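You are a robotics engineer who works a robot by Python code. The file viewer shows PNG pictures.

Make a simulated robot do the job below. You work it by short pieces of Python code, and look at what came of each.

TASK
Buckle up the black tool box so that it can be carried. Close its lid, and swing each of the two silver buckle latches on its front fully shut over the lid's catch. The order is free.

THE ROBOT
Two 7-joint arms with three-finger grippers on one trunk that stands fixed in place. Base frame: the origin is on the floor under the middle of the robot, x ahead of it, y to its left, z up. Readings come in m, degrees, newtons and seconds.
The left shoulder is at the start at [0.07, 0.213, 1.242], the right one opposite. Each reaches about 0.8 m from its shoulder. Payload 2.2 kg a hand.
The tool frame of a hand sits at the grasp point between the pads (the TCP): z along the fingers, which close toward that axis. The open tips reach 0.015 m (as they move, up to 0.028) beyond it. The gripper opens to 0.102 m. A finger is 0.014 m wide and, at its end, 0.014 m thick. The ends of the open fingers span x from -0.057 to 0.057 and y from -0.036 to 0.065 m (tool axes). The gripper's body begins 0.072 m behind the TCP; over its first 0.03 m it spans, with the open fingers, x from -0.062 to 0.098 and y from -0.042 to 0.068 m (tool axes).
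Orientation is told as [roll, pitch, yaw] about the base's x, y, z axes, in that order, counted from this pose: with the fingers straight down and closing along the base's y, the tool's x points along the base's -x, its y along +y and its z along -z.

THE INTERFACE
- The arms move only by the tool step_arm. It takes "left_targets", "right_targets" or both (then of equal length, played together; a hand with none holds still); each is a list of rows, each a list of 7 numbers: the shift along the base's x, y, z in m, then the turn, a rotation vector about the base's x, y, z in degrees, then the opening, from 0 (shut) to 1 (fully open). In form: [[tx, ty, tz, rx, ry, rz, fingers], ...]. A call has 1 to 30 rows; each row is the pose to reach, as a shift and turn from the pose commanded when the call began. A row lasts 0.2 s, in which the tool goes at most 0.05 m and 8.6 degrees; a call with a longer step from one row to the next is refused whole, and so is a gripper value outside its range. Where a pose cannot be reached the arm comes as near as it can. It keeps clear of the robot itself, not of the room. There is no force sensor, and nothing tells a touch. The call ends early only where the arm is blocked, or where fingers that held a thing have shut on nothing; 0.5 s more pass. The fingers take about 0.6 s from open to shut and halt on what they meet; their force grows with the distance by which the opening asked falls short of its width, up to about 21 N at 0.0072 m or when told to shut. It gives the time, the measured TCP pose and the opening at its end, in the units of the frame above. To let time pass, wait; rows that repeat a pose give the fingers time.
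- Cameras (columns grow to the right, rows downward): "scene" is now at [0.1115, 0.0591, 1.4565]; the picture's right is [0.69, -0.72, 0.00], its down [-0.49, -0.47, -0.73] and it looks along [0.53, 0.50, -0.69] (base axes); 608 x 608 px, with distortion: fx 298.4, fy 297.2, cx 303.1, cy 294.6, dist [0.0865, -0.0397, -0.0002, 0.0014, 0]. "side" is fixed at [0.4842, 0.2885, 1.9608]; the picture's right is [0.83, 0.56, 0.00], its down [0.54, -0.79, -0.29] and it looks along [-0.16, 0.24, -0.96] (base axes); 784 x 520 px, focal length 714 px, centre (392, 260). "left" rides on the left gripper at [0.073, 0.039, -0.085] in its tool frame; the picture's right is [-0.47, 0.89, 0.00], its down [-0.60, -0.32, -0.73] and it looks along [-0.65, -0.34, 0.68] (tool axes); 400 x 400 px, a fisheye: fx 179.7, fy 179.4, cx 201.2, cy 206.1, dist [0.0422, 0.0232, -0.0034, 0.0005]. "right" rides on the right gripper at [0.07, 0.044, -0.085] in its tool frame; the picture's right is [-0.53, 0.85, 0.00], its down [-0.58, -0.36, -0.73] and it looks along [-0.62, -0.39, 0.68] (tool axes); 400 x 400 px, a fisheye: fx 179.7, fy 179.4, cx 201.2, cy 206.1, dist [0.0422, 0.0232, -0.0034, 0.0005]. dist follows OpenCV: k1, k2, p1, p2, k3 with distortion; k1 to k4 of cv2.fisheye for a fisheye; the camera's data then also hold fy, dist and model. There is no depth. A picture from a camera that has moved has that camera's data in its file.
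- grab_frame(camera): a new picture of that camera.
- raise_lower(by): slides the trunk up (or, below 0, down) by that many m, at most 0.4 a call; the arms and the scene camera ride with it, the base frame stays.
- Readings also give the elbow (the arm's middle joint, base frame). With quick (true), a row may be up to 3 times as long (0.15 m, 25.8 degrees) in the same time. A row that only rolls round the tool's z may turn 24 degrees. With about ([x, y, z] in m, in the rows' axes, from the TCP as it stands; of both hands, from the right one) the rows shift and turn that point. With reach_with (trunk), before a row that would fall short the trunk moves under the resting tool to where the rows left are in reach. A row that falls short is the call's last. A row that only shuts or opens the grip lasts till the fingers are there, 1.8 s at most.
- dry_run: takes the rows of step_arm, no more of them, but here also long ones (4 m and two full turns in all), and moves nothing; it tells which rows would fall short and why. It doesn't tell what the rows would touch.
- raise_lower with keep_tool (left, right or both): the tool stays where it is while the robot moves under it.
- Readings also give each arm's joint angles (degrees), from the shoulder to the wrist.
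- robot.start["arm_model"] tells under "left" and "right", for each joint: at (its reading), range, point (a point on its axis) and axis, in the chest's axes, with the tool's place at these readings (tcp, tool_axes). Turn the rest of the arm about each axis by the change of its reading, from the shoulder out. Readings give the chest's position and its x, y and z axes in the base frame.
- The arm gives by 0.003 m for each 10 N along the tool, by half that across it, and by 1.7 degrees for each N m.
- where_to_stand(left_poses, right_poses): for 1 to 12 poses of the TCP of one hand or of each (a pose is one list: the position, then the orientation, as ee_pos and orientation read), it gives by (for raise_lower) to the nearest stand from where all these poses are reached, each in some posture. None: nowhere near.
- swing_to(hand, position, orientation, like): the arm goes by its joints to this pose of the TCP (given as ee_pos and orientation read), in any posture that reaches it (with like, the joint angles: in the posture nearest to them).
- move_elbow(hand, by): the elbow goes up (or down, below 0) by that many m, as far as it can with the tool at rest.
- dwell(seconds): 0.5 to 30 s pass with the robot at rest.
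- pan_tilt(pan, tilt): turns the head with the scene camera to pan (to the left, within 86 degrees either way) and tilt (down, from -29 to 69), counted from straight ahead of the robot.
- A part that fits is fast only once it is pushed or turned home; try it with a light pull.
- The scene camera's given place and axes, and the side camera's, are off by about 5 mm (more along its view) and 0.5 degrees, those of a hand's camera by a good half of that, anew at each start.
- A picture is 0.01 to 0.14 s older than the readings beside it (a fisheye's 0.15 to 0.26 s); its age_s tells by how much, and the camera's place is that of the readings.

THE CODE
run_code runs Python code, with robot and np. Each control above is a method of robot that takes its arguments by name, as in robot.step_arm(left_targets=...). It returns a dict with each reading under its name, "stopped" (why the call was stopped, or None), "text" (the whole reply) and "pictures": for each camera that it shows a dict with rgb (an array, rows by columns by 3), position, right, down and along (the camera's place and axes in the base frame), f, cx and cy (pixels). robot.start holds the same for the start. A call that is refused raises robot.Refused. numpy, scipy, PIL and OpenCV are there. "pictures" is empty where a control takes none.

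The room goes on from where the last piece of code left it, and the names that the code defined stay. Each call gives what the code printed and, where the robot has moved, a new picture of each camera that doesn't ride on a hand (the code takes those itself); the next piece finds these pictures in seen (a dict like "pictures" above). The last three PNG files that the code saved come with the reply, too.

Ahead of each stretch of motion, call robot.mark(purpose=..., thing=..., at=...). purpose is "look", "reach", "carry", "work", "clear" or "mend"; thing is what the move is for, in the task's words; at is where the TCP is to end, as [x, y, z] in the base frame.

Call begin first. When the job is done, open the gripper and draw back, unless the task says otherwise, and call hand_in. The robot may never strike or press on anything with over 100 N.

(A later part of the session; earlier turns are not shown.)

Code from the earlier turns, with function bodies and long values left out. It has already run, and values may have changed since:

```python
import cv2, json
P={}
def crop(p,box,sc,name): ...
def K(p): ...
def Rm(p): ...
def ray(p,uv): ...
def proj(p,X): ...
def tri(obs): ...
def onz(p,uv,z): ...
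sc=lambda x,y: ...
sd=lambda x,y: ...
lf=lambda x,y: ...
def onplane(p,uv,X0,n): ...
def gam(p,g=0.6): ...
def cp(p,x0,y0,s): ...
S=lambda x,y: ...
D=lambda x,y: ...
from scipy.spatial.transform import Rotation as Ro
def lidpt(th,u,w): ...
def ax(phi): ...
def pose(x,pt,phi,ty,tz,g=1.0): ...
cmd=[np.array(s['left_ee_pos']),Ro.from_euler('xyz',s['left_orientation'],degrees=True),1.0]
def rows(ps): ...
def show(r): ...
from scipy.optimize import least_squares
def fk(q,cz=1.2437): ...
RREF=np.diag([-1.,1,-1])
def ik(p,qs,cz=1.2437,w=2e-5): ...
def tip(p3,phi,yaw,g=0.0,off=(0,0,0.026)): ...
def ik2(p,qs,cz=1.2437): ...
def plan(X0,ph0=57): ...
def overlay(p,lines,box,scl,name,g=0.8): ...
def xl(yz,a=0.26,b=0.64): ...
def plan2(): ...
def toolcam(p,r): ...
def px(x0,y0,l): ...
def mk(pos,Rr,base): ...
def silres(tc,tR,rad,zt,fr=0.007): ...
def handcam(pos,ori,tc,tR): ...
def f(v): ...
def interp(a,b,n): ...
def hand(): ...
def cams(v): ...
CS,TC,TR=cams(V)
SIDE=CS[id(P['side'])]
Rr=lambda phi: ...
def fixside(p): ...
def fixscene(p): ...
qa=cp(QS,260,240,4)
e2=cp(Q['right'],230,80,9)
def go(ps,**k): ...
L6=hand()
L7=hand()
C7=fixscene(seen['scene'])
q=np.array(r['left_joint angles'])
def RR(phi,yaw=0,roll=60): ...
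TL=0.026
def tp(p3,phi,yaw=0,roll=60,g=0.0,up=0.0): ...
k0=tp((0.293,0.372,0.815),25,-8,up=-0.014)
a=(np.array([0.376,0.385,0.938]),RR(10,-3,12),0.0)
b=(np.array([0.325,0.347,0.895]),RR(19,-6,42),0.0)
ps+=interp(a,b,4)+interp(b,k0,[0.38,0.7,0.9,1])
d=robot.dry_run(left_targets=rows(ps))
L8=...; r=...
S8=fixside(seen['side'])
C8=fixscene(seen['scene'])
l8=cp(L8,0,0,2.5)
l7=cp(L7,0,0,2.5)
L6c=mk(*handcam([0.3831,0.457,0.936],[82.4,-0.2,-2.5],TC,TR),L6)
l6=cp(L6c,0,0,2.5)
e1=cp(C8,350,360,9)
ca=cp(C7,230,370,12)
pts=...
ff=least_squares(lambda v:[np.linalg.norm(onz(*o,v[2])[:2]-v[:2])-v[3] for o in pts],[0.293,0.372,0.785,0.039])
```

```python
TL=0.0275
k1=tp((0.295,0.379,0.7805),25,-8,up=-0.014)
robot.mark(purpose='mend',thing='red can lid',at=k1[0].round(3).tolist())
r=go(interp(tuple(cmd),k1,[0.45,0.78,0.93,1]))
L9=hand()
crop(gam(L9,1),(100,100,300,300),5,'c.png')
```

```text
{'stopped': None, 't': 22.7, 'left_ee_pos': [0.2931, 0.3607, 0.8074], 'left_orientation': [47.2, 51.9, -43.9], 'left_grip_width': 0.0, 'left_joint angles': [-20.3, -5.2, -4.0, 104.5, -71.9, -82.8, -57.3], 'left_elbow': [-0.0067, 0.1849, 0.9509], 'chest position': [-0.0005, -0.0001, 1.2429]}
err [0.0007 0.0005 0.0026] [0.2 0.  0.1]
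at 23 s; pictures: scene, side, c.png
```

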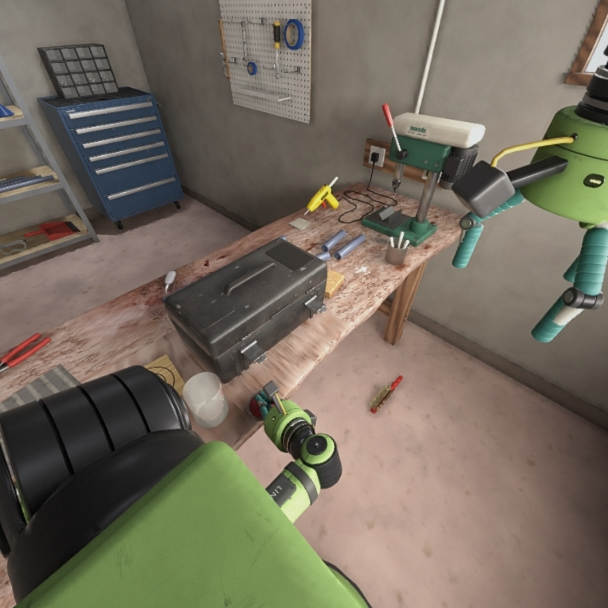

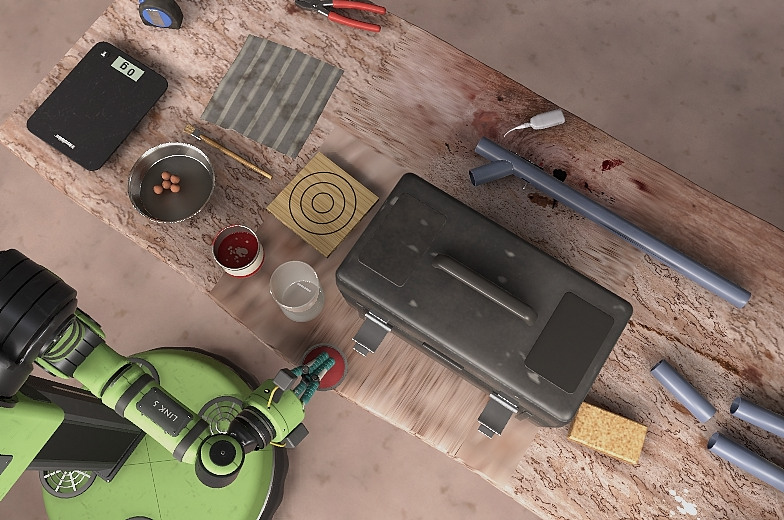

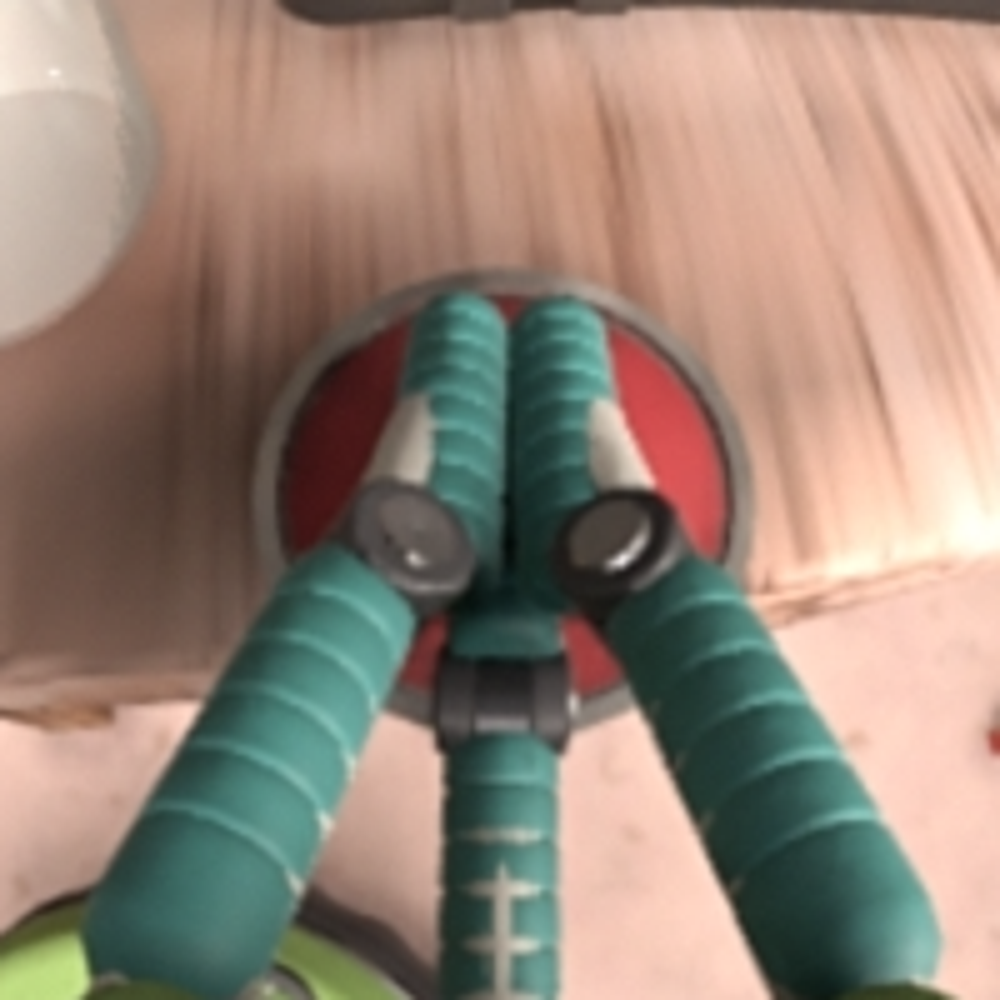

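```python
k2=tp((0.295,0.439,0.7812),25,-8,up=-0.014)
robot.mark(purpose='mend',thing='red can lid',at=k2[0].round(3).tolist())
ps=interp((cmd[0]+[0,0,0.0007],cmd[1],0.0),k2,[0.1,0.28,0.5,0.72,0.9,1])
r=go(ps)
L10=hand()
crop(gam(L10,1),(0,0,400,400),2.5,'c.png')
```

```text
{'stopped': None, 't': 24.3, 'left_ee_pos': [0.2938, 0.4185, 0.8081], 'left_orientation': [47.0, 51.7, -44.2], 'left_grip_width': 0.0, 'left_joint angles': [-20.4, 0.3, 2.6, 105.4, -64.3, -78.3, -59.9], 'left_elbow': [-0.0089, 0.218, 0.9508], 'chest position': [0.0, -0.0001, 1.2427]}
err [ 0.0014 -0.0017  0.0026] [-0. -0.  0.]
at 24 s; pictures: scene, side, c.png
```

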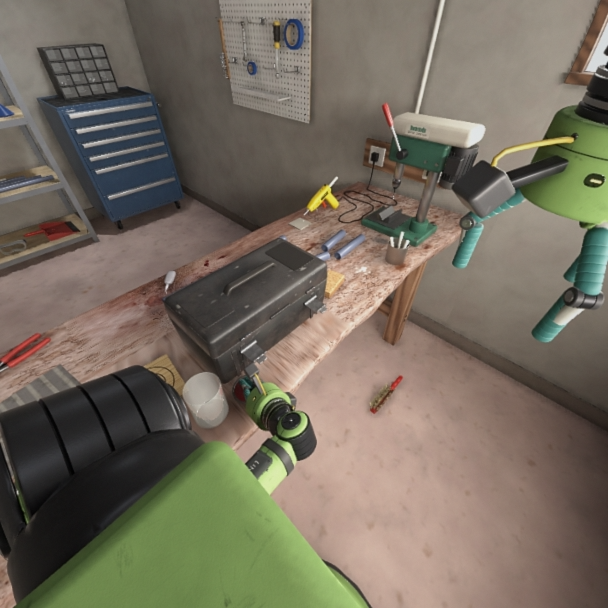

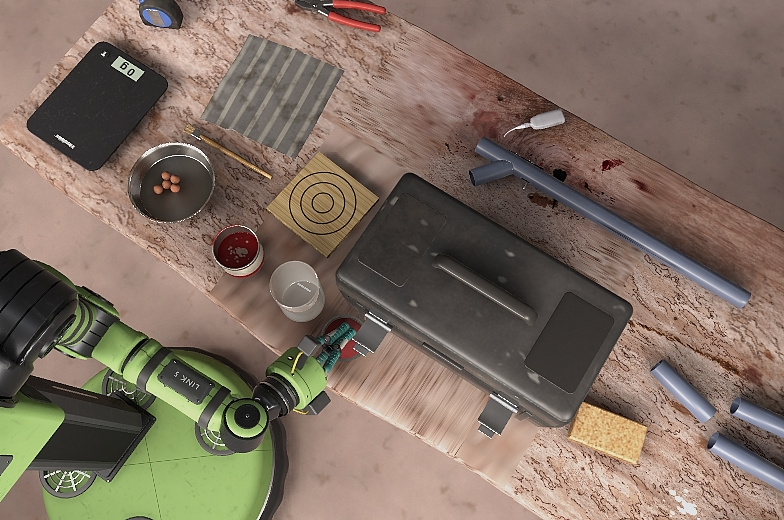

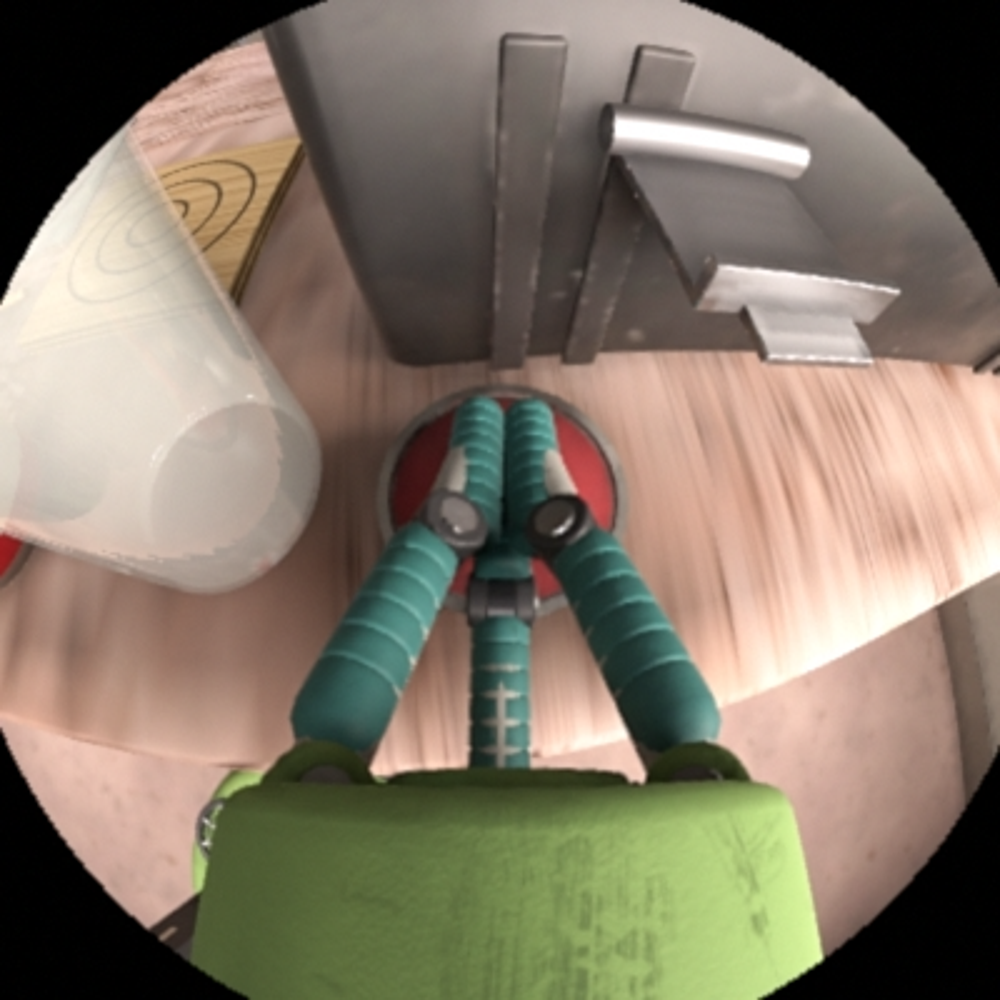

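```python
L10=mk(*handcam(r['left_ee_pos'],r['left_orientation'],TC,TR),L10);l10=cp(L10,0,0,2.5)
print('barrel -x',tri([l10(611,130),l8(544,130),l6(194,368)]))
print('barrel +x',tri([l10(803,160),l8(677,138)]))
print('tab -x',tri([l10(765,360),l8(618,237),l7(147,490),l6(107,561)]))
print('tab +x',tri([l10(873,361),l8(697,243),l6(186,606)]))
print('hook -x top',tri([l10(717,263),l8(586,193),l7(147,428),l6(110,491)]))
print('hook -x bottom',tri([l10(694,309),l8(582,221),l7(140,447),l6(103,509)]))
print('plate root',tri([l10(622,157),l8(552,146),l6(187,388)]))
XN=0.3405
n0=tp((XN,0.440,0.846),15,0,up=0.010)
ps=[tp((0.296,0.438,0.793),24.5,-8,up=-0.014)]
ps+=interp(ps[0],n0,[0.3,0.62,0.87,1])
robot.mark(purpose='reach',thing='near silver buckle latch',at=n0[0].round(3).tolist())
r=go(ps)
L11=hand()
crop(gam(L11,1),(0,0,400,400),2.5,'c.png')
```

```text
barrel -x (array([0.319 , 0.4718, 0.8704]), [0.0015, 0.0009, 0.0007])
barrel +x (array([0.3633, 0.4648, 0.8741]), [0.0003, 0.0003])
tab -x (array([0.3294, 0.4142, 0.8663]), [0.0015, 0.0007, 0.0008, 0.0017])
tab +x (array([0.3529, 0.4145, 0.8669]), [0.0017, 0.0007, 0.0022])
hook -x top (array([0.3205, 0.4245, 0.8744]), [0.0017, 0.0004, 0.0019, 0.0026])
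hook -x bottom (array([0.322 , 0.4247, 0.8641]), [0.0009, 0.0006, 0.0016, 0.0018])
plate root (array([0.3215, 0.4683, 0.8659]), [0.0013, 0.0008, 0.0007])
{'stopped': None, 't': 25.8, 'left_ee_pos': [0.3417, 0.4103, 0.8429], 'left_orientation': [61.2, 56.6, -24.9], 'left_grip_width': 0.0, 'left_joint angles': [-6.8, -2.3, 0.7, 94.3, -76.9, -88.3, -57.8], 'left_elbow': [0.0635, 0.1988, 0.9391], 'chest position': [0.0001, -0.0008, 1.2429]}
err [ 0.0012 -0.0005 -0.0006] [-0.4 -0.  -0.2]
at 26 s; pictures: scene, side, c.png
```

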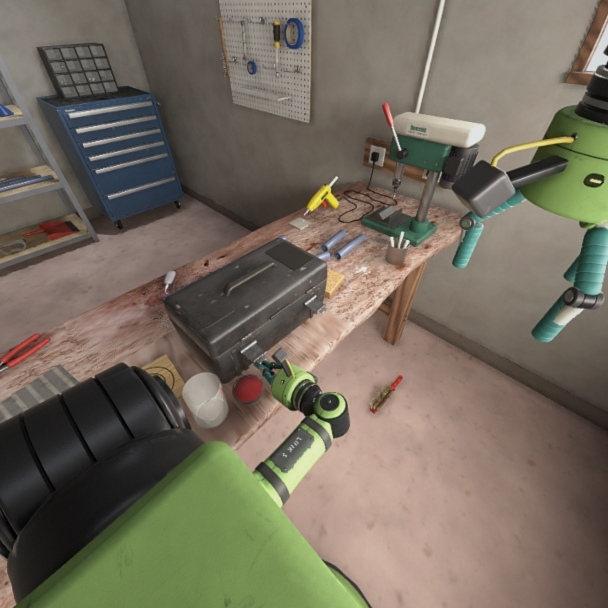

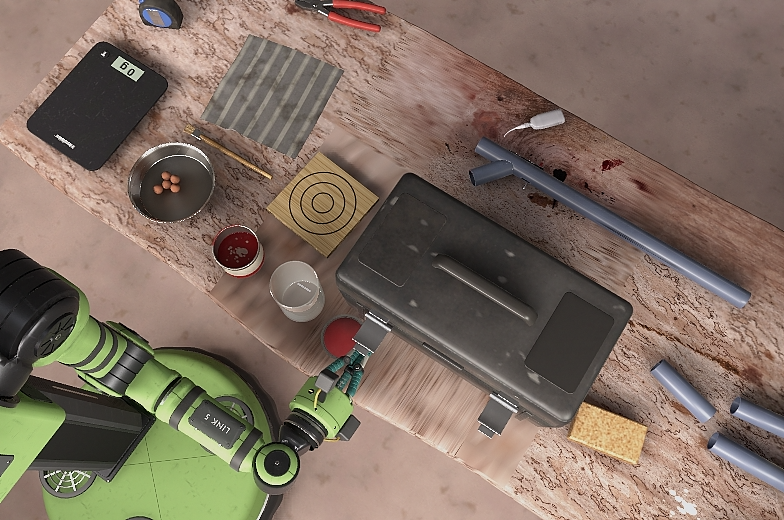

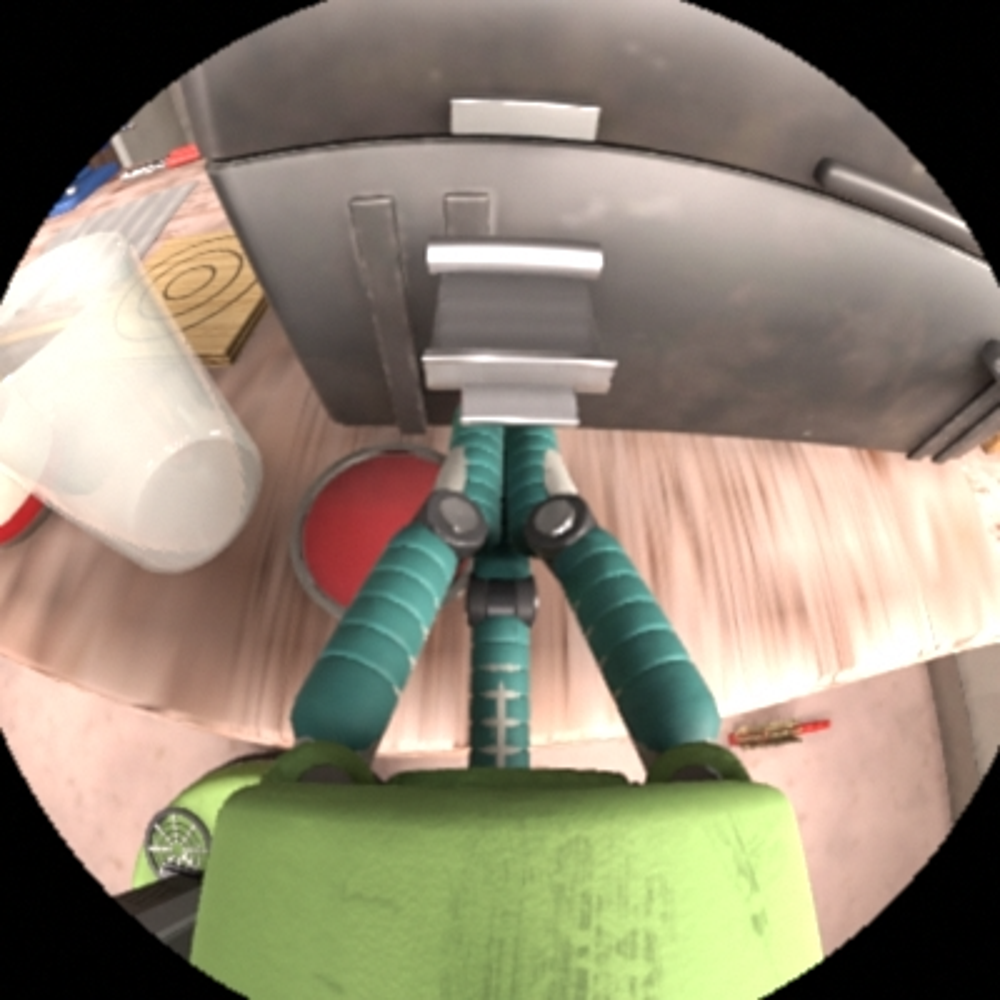

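```python
def latch_pt(x,hy,hz,a,s_=0.034,off=0.004):
    a=np.radians(a); return (x,hy-s_*np.cos(a)-off*np.sin(a),hz+s_*np.sin(a)-off*np.cos(a))
XN=0.3425
ps=[tp(latch_pt(XN,0.470,0.871,a),15,0,up=0.010) for a in (-15,2,20,38,54,68,78,85,90)]
robot.mark(purpose='work',thing='near silver buckle latch',at=ps[-1][0].round(3).tolist())
r=go(ps)
L12=hand()
crop(gam(L12,1),(0,0,400,400),2.5,'c.png')
S12=fixside(robot.grab_frame(camera='side')['pictures']['side'])
crop(S12,(335,285,415,365),12,'b.png')
def shift(pa,pb,box):
    x0,y0,x1,y1=box;g=lambda p:cv2.GaussianBlur(cv2.cvtColor(p['rgb'],cv2.COLOR_RGB2GRAY).astype(np.float32),(0,0),0.8)
    m=cv2.matchTemplate(cv2.resize(g(pb)[y0-12:y1+12,x0-12:x1+12],None,fx=4,fy=4),cv2.resize(g(pa)[y0:y1,x0:x1],None,fx=4,fy=4),cv2.TM_CCOEFF_NORMED)
    j,i=np.unravel_index(m.argmax(),m.shape);c=np.array([(x0+x1)/2,(y0+y1)/2]);return (onz(SIDE,c+[i/4-12,j/4-12],0.955)-onz(SIDE,c,0.955)).round(4),m.max()
print(shift(S8,S12,(365,215,450,285)),shift(S8,S12,(520,300,600,380)))
```

```text
{'stopped': None, 't': 28.1, 'left_ee_pos': [0.3435, 0.4351, 0.9018], 'left_orientation': [61.3, 56.6, -24.8], 'left_grip_width': 0.0, 'left_joint angles': [-6.6, -0.4, 3.5, 106.2, -74.2, -89.0, -70.2], 'left_elbow': [0.0646, 0.2109, 0.9404], 'chest position': [-0.0007, -0.0008, 1.2423]}
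err [ 0.001  -0.0017 -0.0007] [-0.3 -0.  -0.2]
(array([0.0007, 0.0036, 0.    ]), np.float32(0.9789653)) (array([0.0002, 0.0018, 0.    ]), np.float32(0.9950863))
at 28 s; pictures: scene, side, c.png, b.png
```

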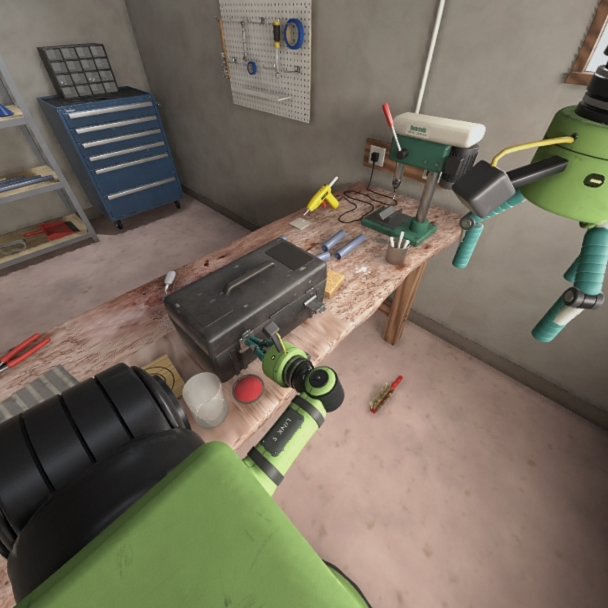

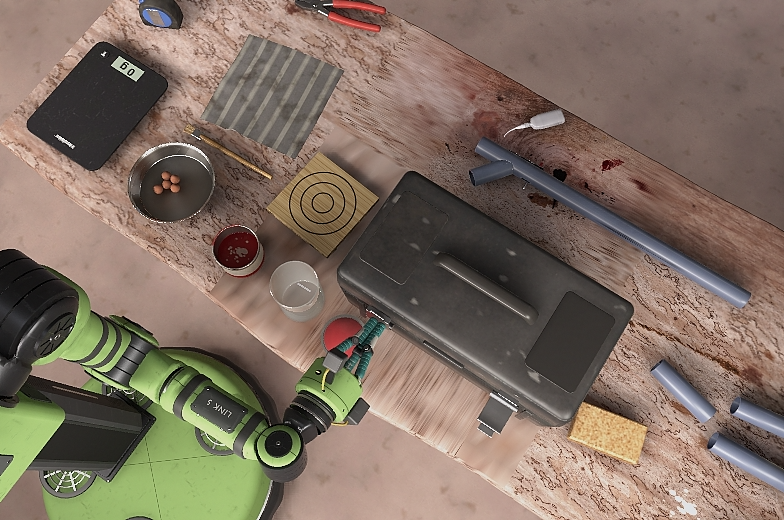

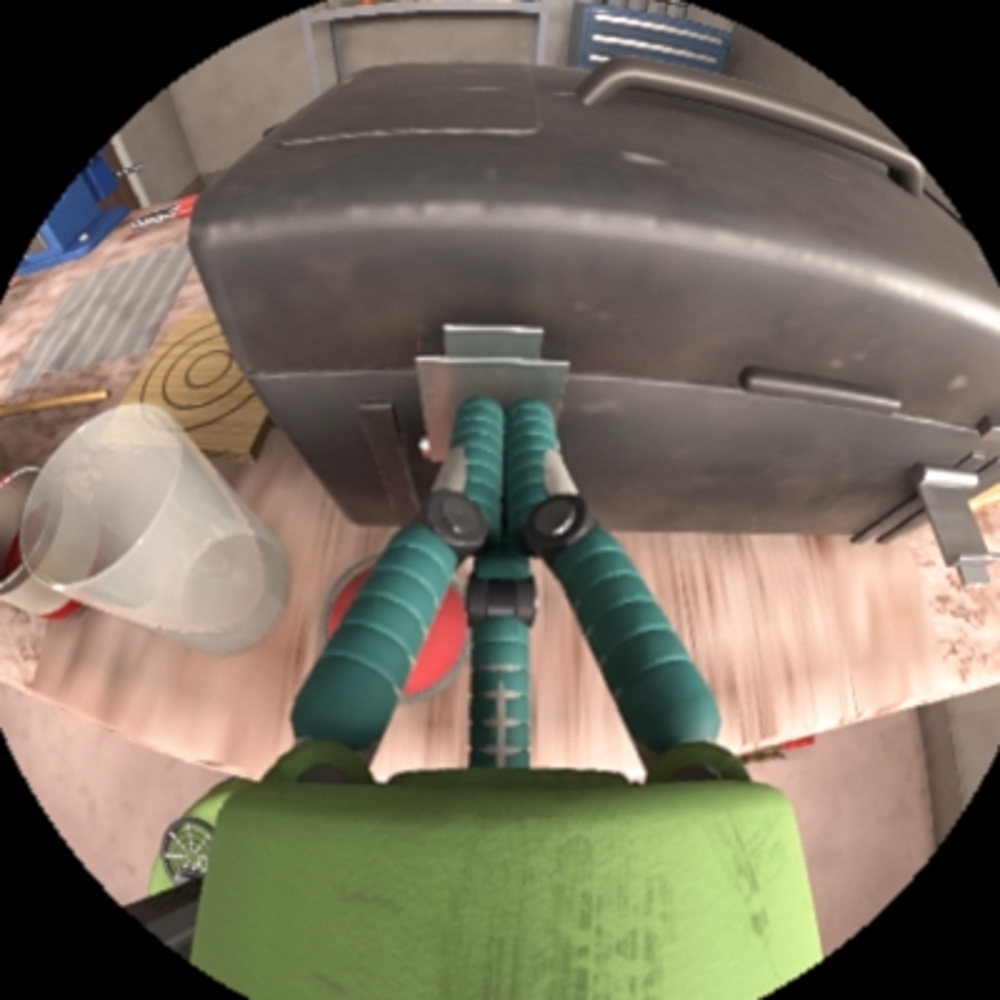

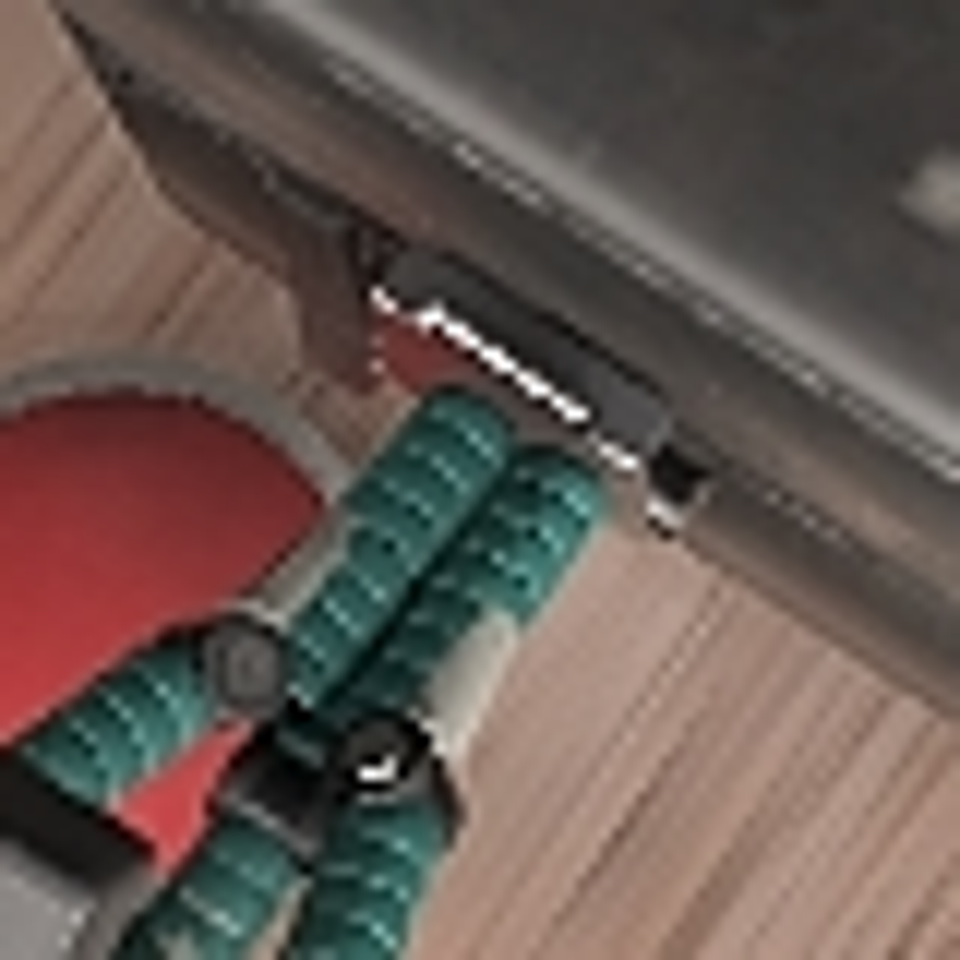

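```python
b12=cp(S12,335,285,12);l12=cp(L12,0,0,2.5);l11=cp(L11,0,0,2.5)
for nm,o,z in [('barrel+',b12(668,517),0.871),('barrel-',b12(372,345),0.871),('hook outer +',b12(638,466),0.917),('hook outer -',b12(374,293),0.917),('hook inner +',b12(672,415),0.917),('hook inner -',b12(412,243),0.917),('tab+',b12(586,415),0.927),('tab-',b12(430,312),0.927)]: print(nm,onz(*o,z).round(4))
print('tab',tri([b12(430,312),l12(445,327)]),tri([b12(586,415),l12(543,330)]))
print('hook',tri([b12(374,293),l12(416,358)]),tri([b12(638,466),l12(570,363)]))
print('before: catch tl',tri([l11(452,100),l8(583,5)]),'tr',tri([l11(601,108),l8(690,18)]),'bl',tri([l11(452,133),l8(580,28)]))
print('before: barrel',tri([l11(428,260),l8(544,130),l10(611,130)]),tri([l11(602,263),l8(677,138),l10(803,160)]))
print('before: rib top',tri([l11(351,199),l8(479,81),l10(504,38)]))
print('lip end',tri([l11(826,175),l12(752,379)]))
crop(gam(S8,0.7),(335,285,415,365),12,'a.png')
crop(gam(S12,0.7),(335,285,415,365),12,'b.png')
crop(gam(fixscene(seen['scene']),0.7),(222,315,282,375),16,'c.png')
```

```text
barrel+ [0.3587 0.4699 0.871 ]
barrel- [0.3146 0.4679 0.871 ]
hook outer + [0.3575 0.4657 0.917 ]
hook outer - [0.3183 0.466  0.917 ]
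hook inner + [0.3575 0.4733 0.917 ]
hook inner - [0.3187 0.4738 0.917 ]
tab+ [0.35   0.4658 0.927 ]
tab- [0.327  0.4661 0.927 ]
tab (array([0.3275, 0.4657, 0.9294]), [0.0002, 0.0002]) (array([0.3507, 0.4653, 0.9298]), [0.0003, 0.0003])
hook (array([0.3191, 0.4657, 0.9192]), [0.0004, 0.0004]) (array([0.3584, 0.465 , 0.9201]), [0.0006, 0.0006])
before: catch tl (array([0.3256, 0.4735, 0.9135]), [0.0012, 0.0012]) tr (array([0.3609, 0.4771, 0.9136]), [0.0008, 0.0008]) bl (array([0.3256, 0.4728, 0.9061]), [0.0006, 0.0006])
before: barrel (array([0.3181, 0.4676, 0.8722]), [0.0004, 0.0009, 0.0008]) (array([0.3669, 0.4698, 0.8723]), [0.0008, 0.0009, 0.0009])
before: rib top (array([0.2972, 0.4752, 0.8874]), [0.0014, 0.0012, 0.0012])
lip end (array([0.4222, 0.4744, 0.9116]), [0.0023, 0.0023])
at 28 s; pictures: a.png, b.png, c.png
```

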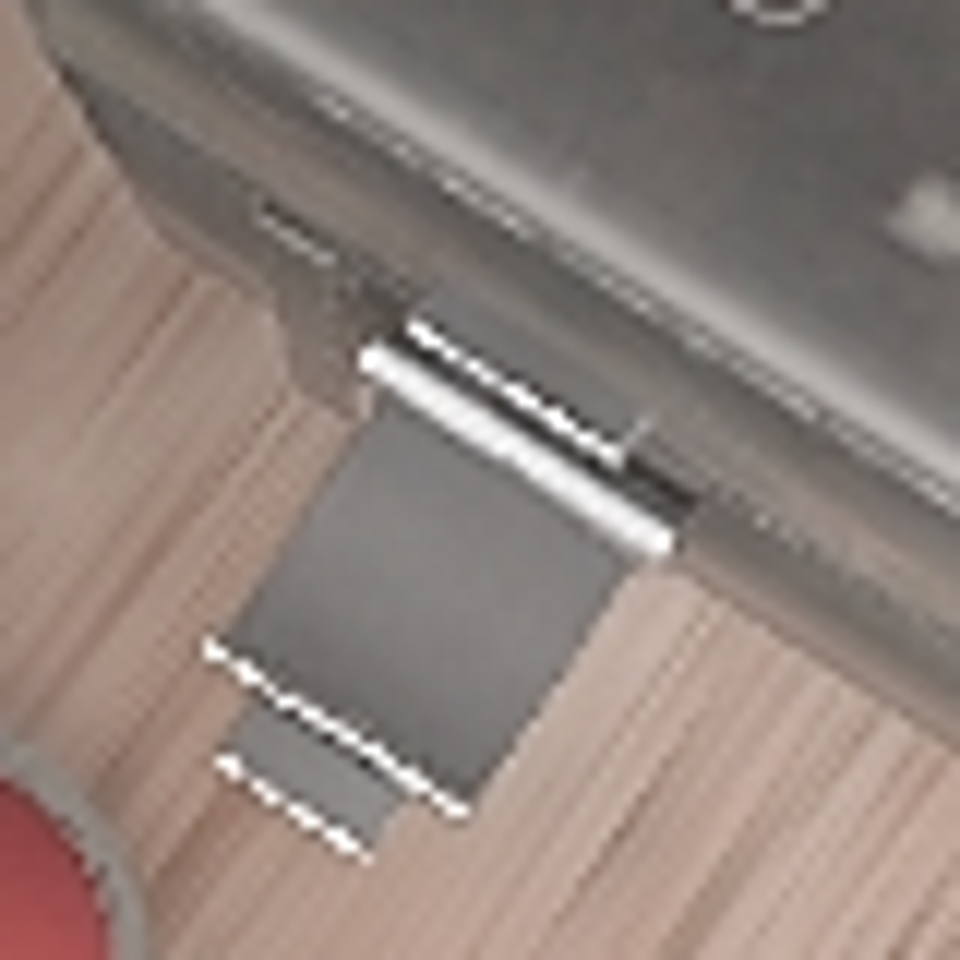

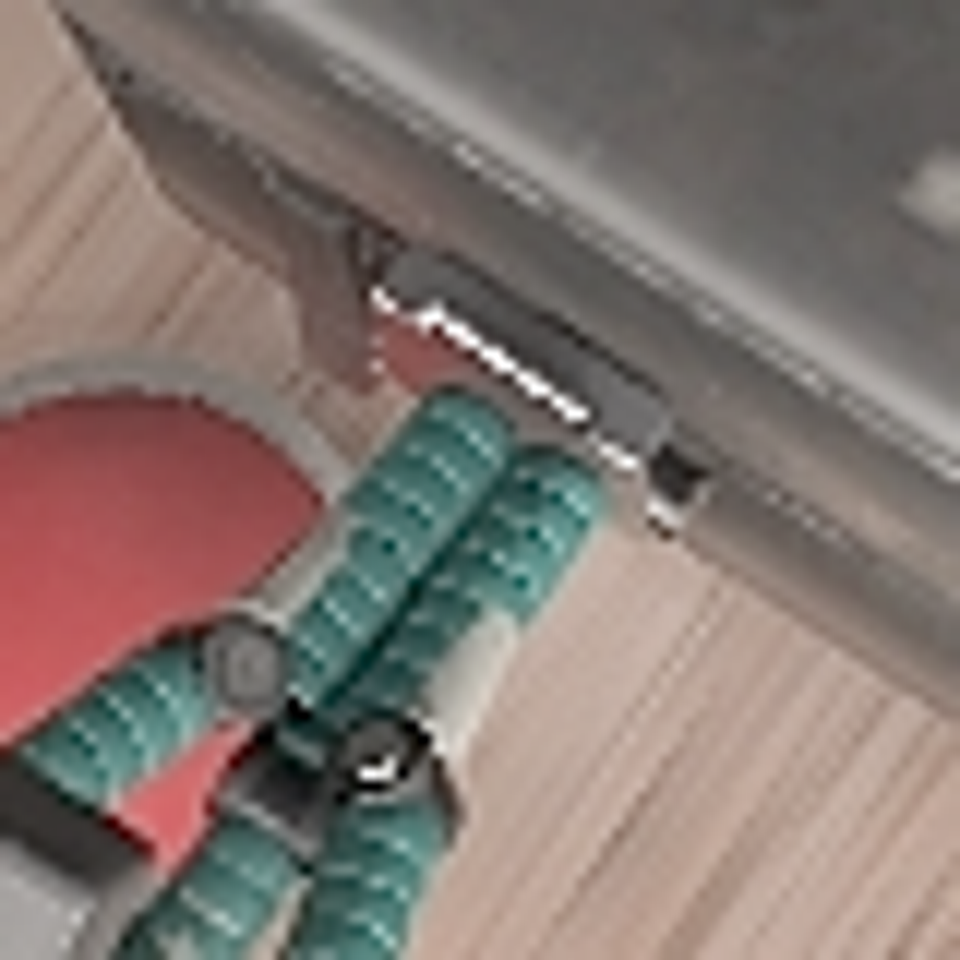

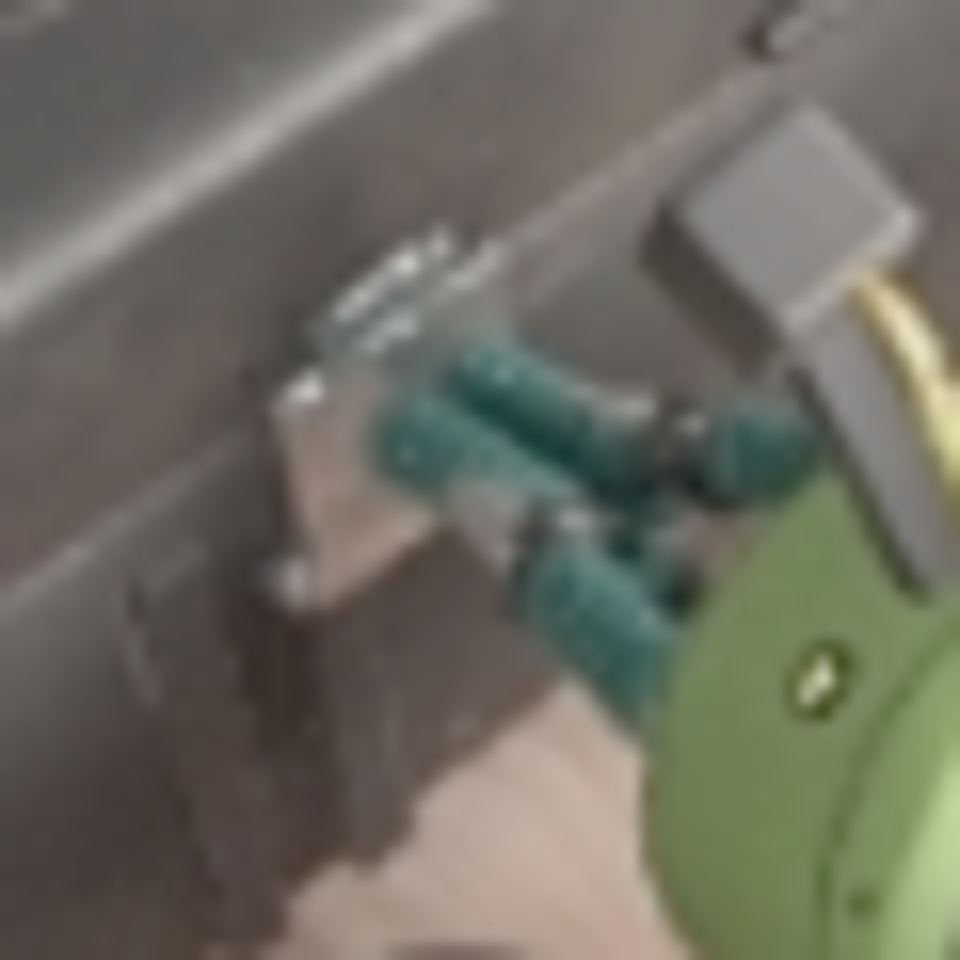

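```python
print('far latch shift',shift(P['side'],S12,(480,392,516,432)))
XF=0.5650
for yaw in (-5,-10,-15):
    f0=tp((XF,0.440,0.846),15,yaw,up=0.010)
    qq,e=ik(f0,np.array(r['left_joint angles']));print(yaw,qq.round(),e)
YW=-10
way=[tp(p,15,y,up=0.010) for p,y in [((0.345,0.452,0.905),0),((0.365,0.438,0.897),-1),((0.402,0.433,0.878),-3),((0.443,0.433,0.858),-5),((0.487,0.435,0.847),-7.5),((0.528,0.438,0.845),-9),((0.554,0.4395,0.845),YW),((XF,0.440,0.846),YW)]]
d=robot.dry_run(left_targets=rows(way));print(d['text'])
if 'every row' in d['text']:
    robot.mark(purpose='reach',thing='far silver buckle latch',at=way[-1][0].round(3).tolist())
    r=go(way)
    L13=hand()
    crop(gam(L13,1),(0,0,400,400),2.5,'c.png')
    S13=fixside(robot.grab_frame(camera='side')['pictures']['side'])
    crop(gam(S13,0.7),(335,285,415,365),12,'b.png')
```

```text
far latch shift (array([ 0.0006, -0.0024,  0.    ]), np.float32(0.8751356))
-5 [ 48.  -1.  -1.  12. -78. -79. -32.] 0.0020888183522559975
-10 [ 35.  -0.  -1.  36. -78. -77. -44.] 5.52023113705178e-05
-15 [ 29.   1.  -2.  48. -76. -73. -50.] 3.054143947532667e-05
every row is in reach
{'stopped': None, 't': 30.2, 'left_ee_pos': [0.5597, 0.4104, 0.8435], 'left_orientation': [61.3, 56.9, -34.8], 'left_grip_width': 0.0, 'left_joint angles': [35.7, 0.2, -2.4, 36.0, -76.2, -77.1, -44.3], 'left_elbow': [0.2664, 0.2115, 1.0153], 'chest position': [-0.0005, -0.0006, 1.244]}
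err [-0.0002 -0.0009  0.    ] [-0.2  0.3 -0.2]
at 30 s; pictures: scene, side, c.png, b.png
```

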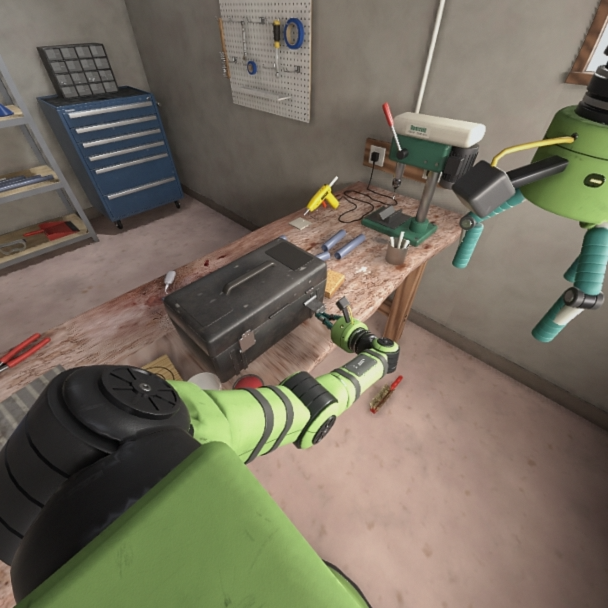

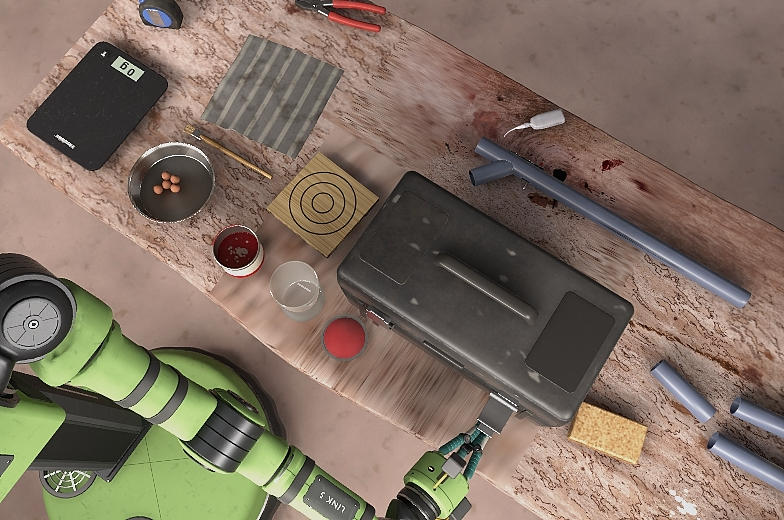

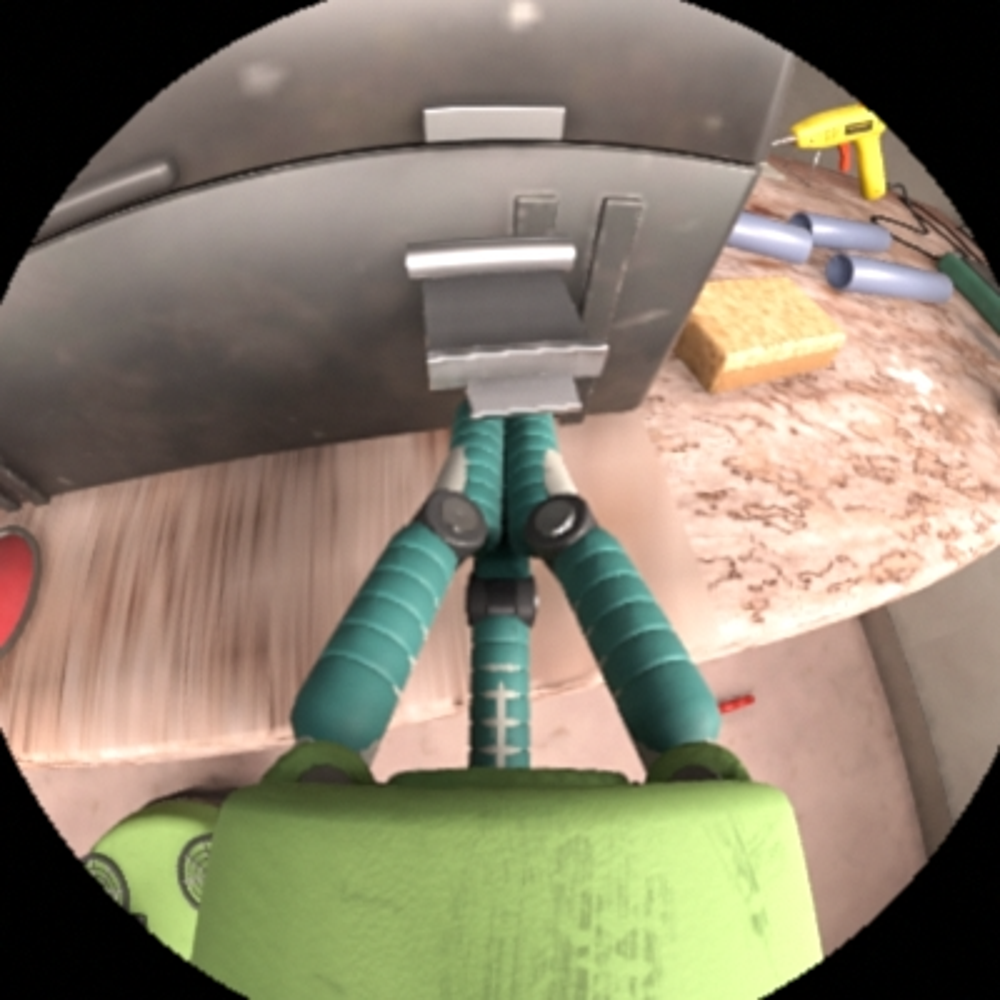

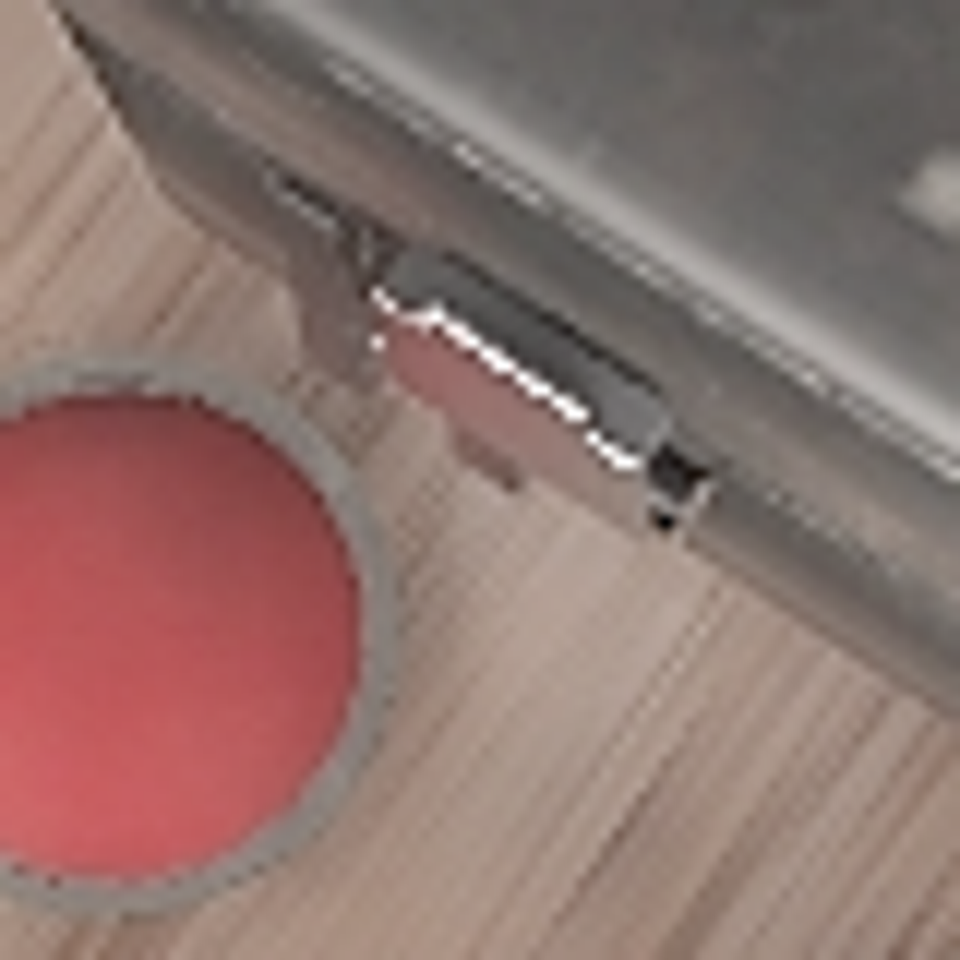

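```python
angs=(-15,2,20,38,54,68,78,85,90)
ps=[tp(latch_pt(XF,0.471,0.872,a,0.036),15,-10+4*i/8,up=0.010) for i,a in enumerate(angs)]
d=robot.dry_run(left_targets=rows(ps));print(d['text'])
if 'every row' in d['text']:
    robot.mark(purpose='work',thing='far silver buckle latch',at=ps[-1][0].round(3).tolist())
    r=go(ps)
    L14=hand()
    crop(gam(L14,1),(0,0,400,400),2.5,'c.png')
    S14=fixside(robot.grab_frame(camera='side')['pictures']['side'])
    crop(gam(S14,0.7),(465,365,545,445),12,'b.png')
    crop(gam(S13,0.7),(465,365,545,445),12,'a.png')
    print(shift(S13,S14,(365,215,450,285)),shift(S13,S14,(520,300,600,380)))
```

```text
every row is in reach
{'stopped': None, 't': 32.6, 'left_ee_pos': [0.5632, 0.435, 0.9053], 'left_orientation': [61.1, 56.9, -30.9], 'left_grip_width': 0.0, 'left_joint angles': [34.8, 1.9, 0.4, 50.7, -73.7, -81.5, -57.9], 'left_elbow': [0.2627, 0.2237, 1.0094], 'chest position': [-0.0001, -0.001, 1.244]}
err [ 0.0012 -0.003  -0.0002] [-0.3  0.3 -0.2]
(array([0.0001, 0.0005, 0.    ]), np.float32(0.9930775)) (array([0.0001, 0.0013, 0.    ]), np.float32(0.9947082))
at 33 s; pictures: scene, side, c.png, b.png, a.png
```

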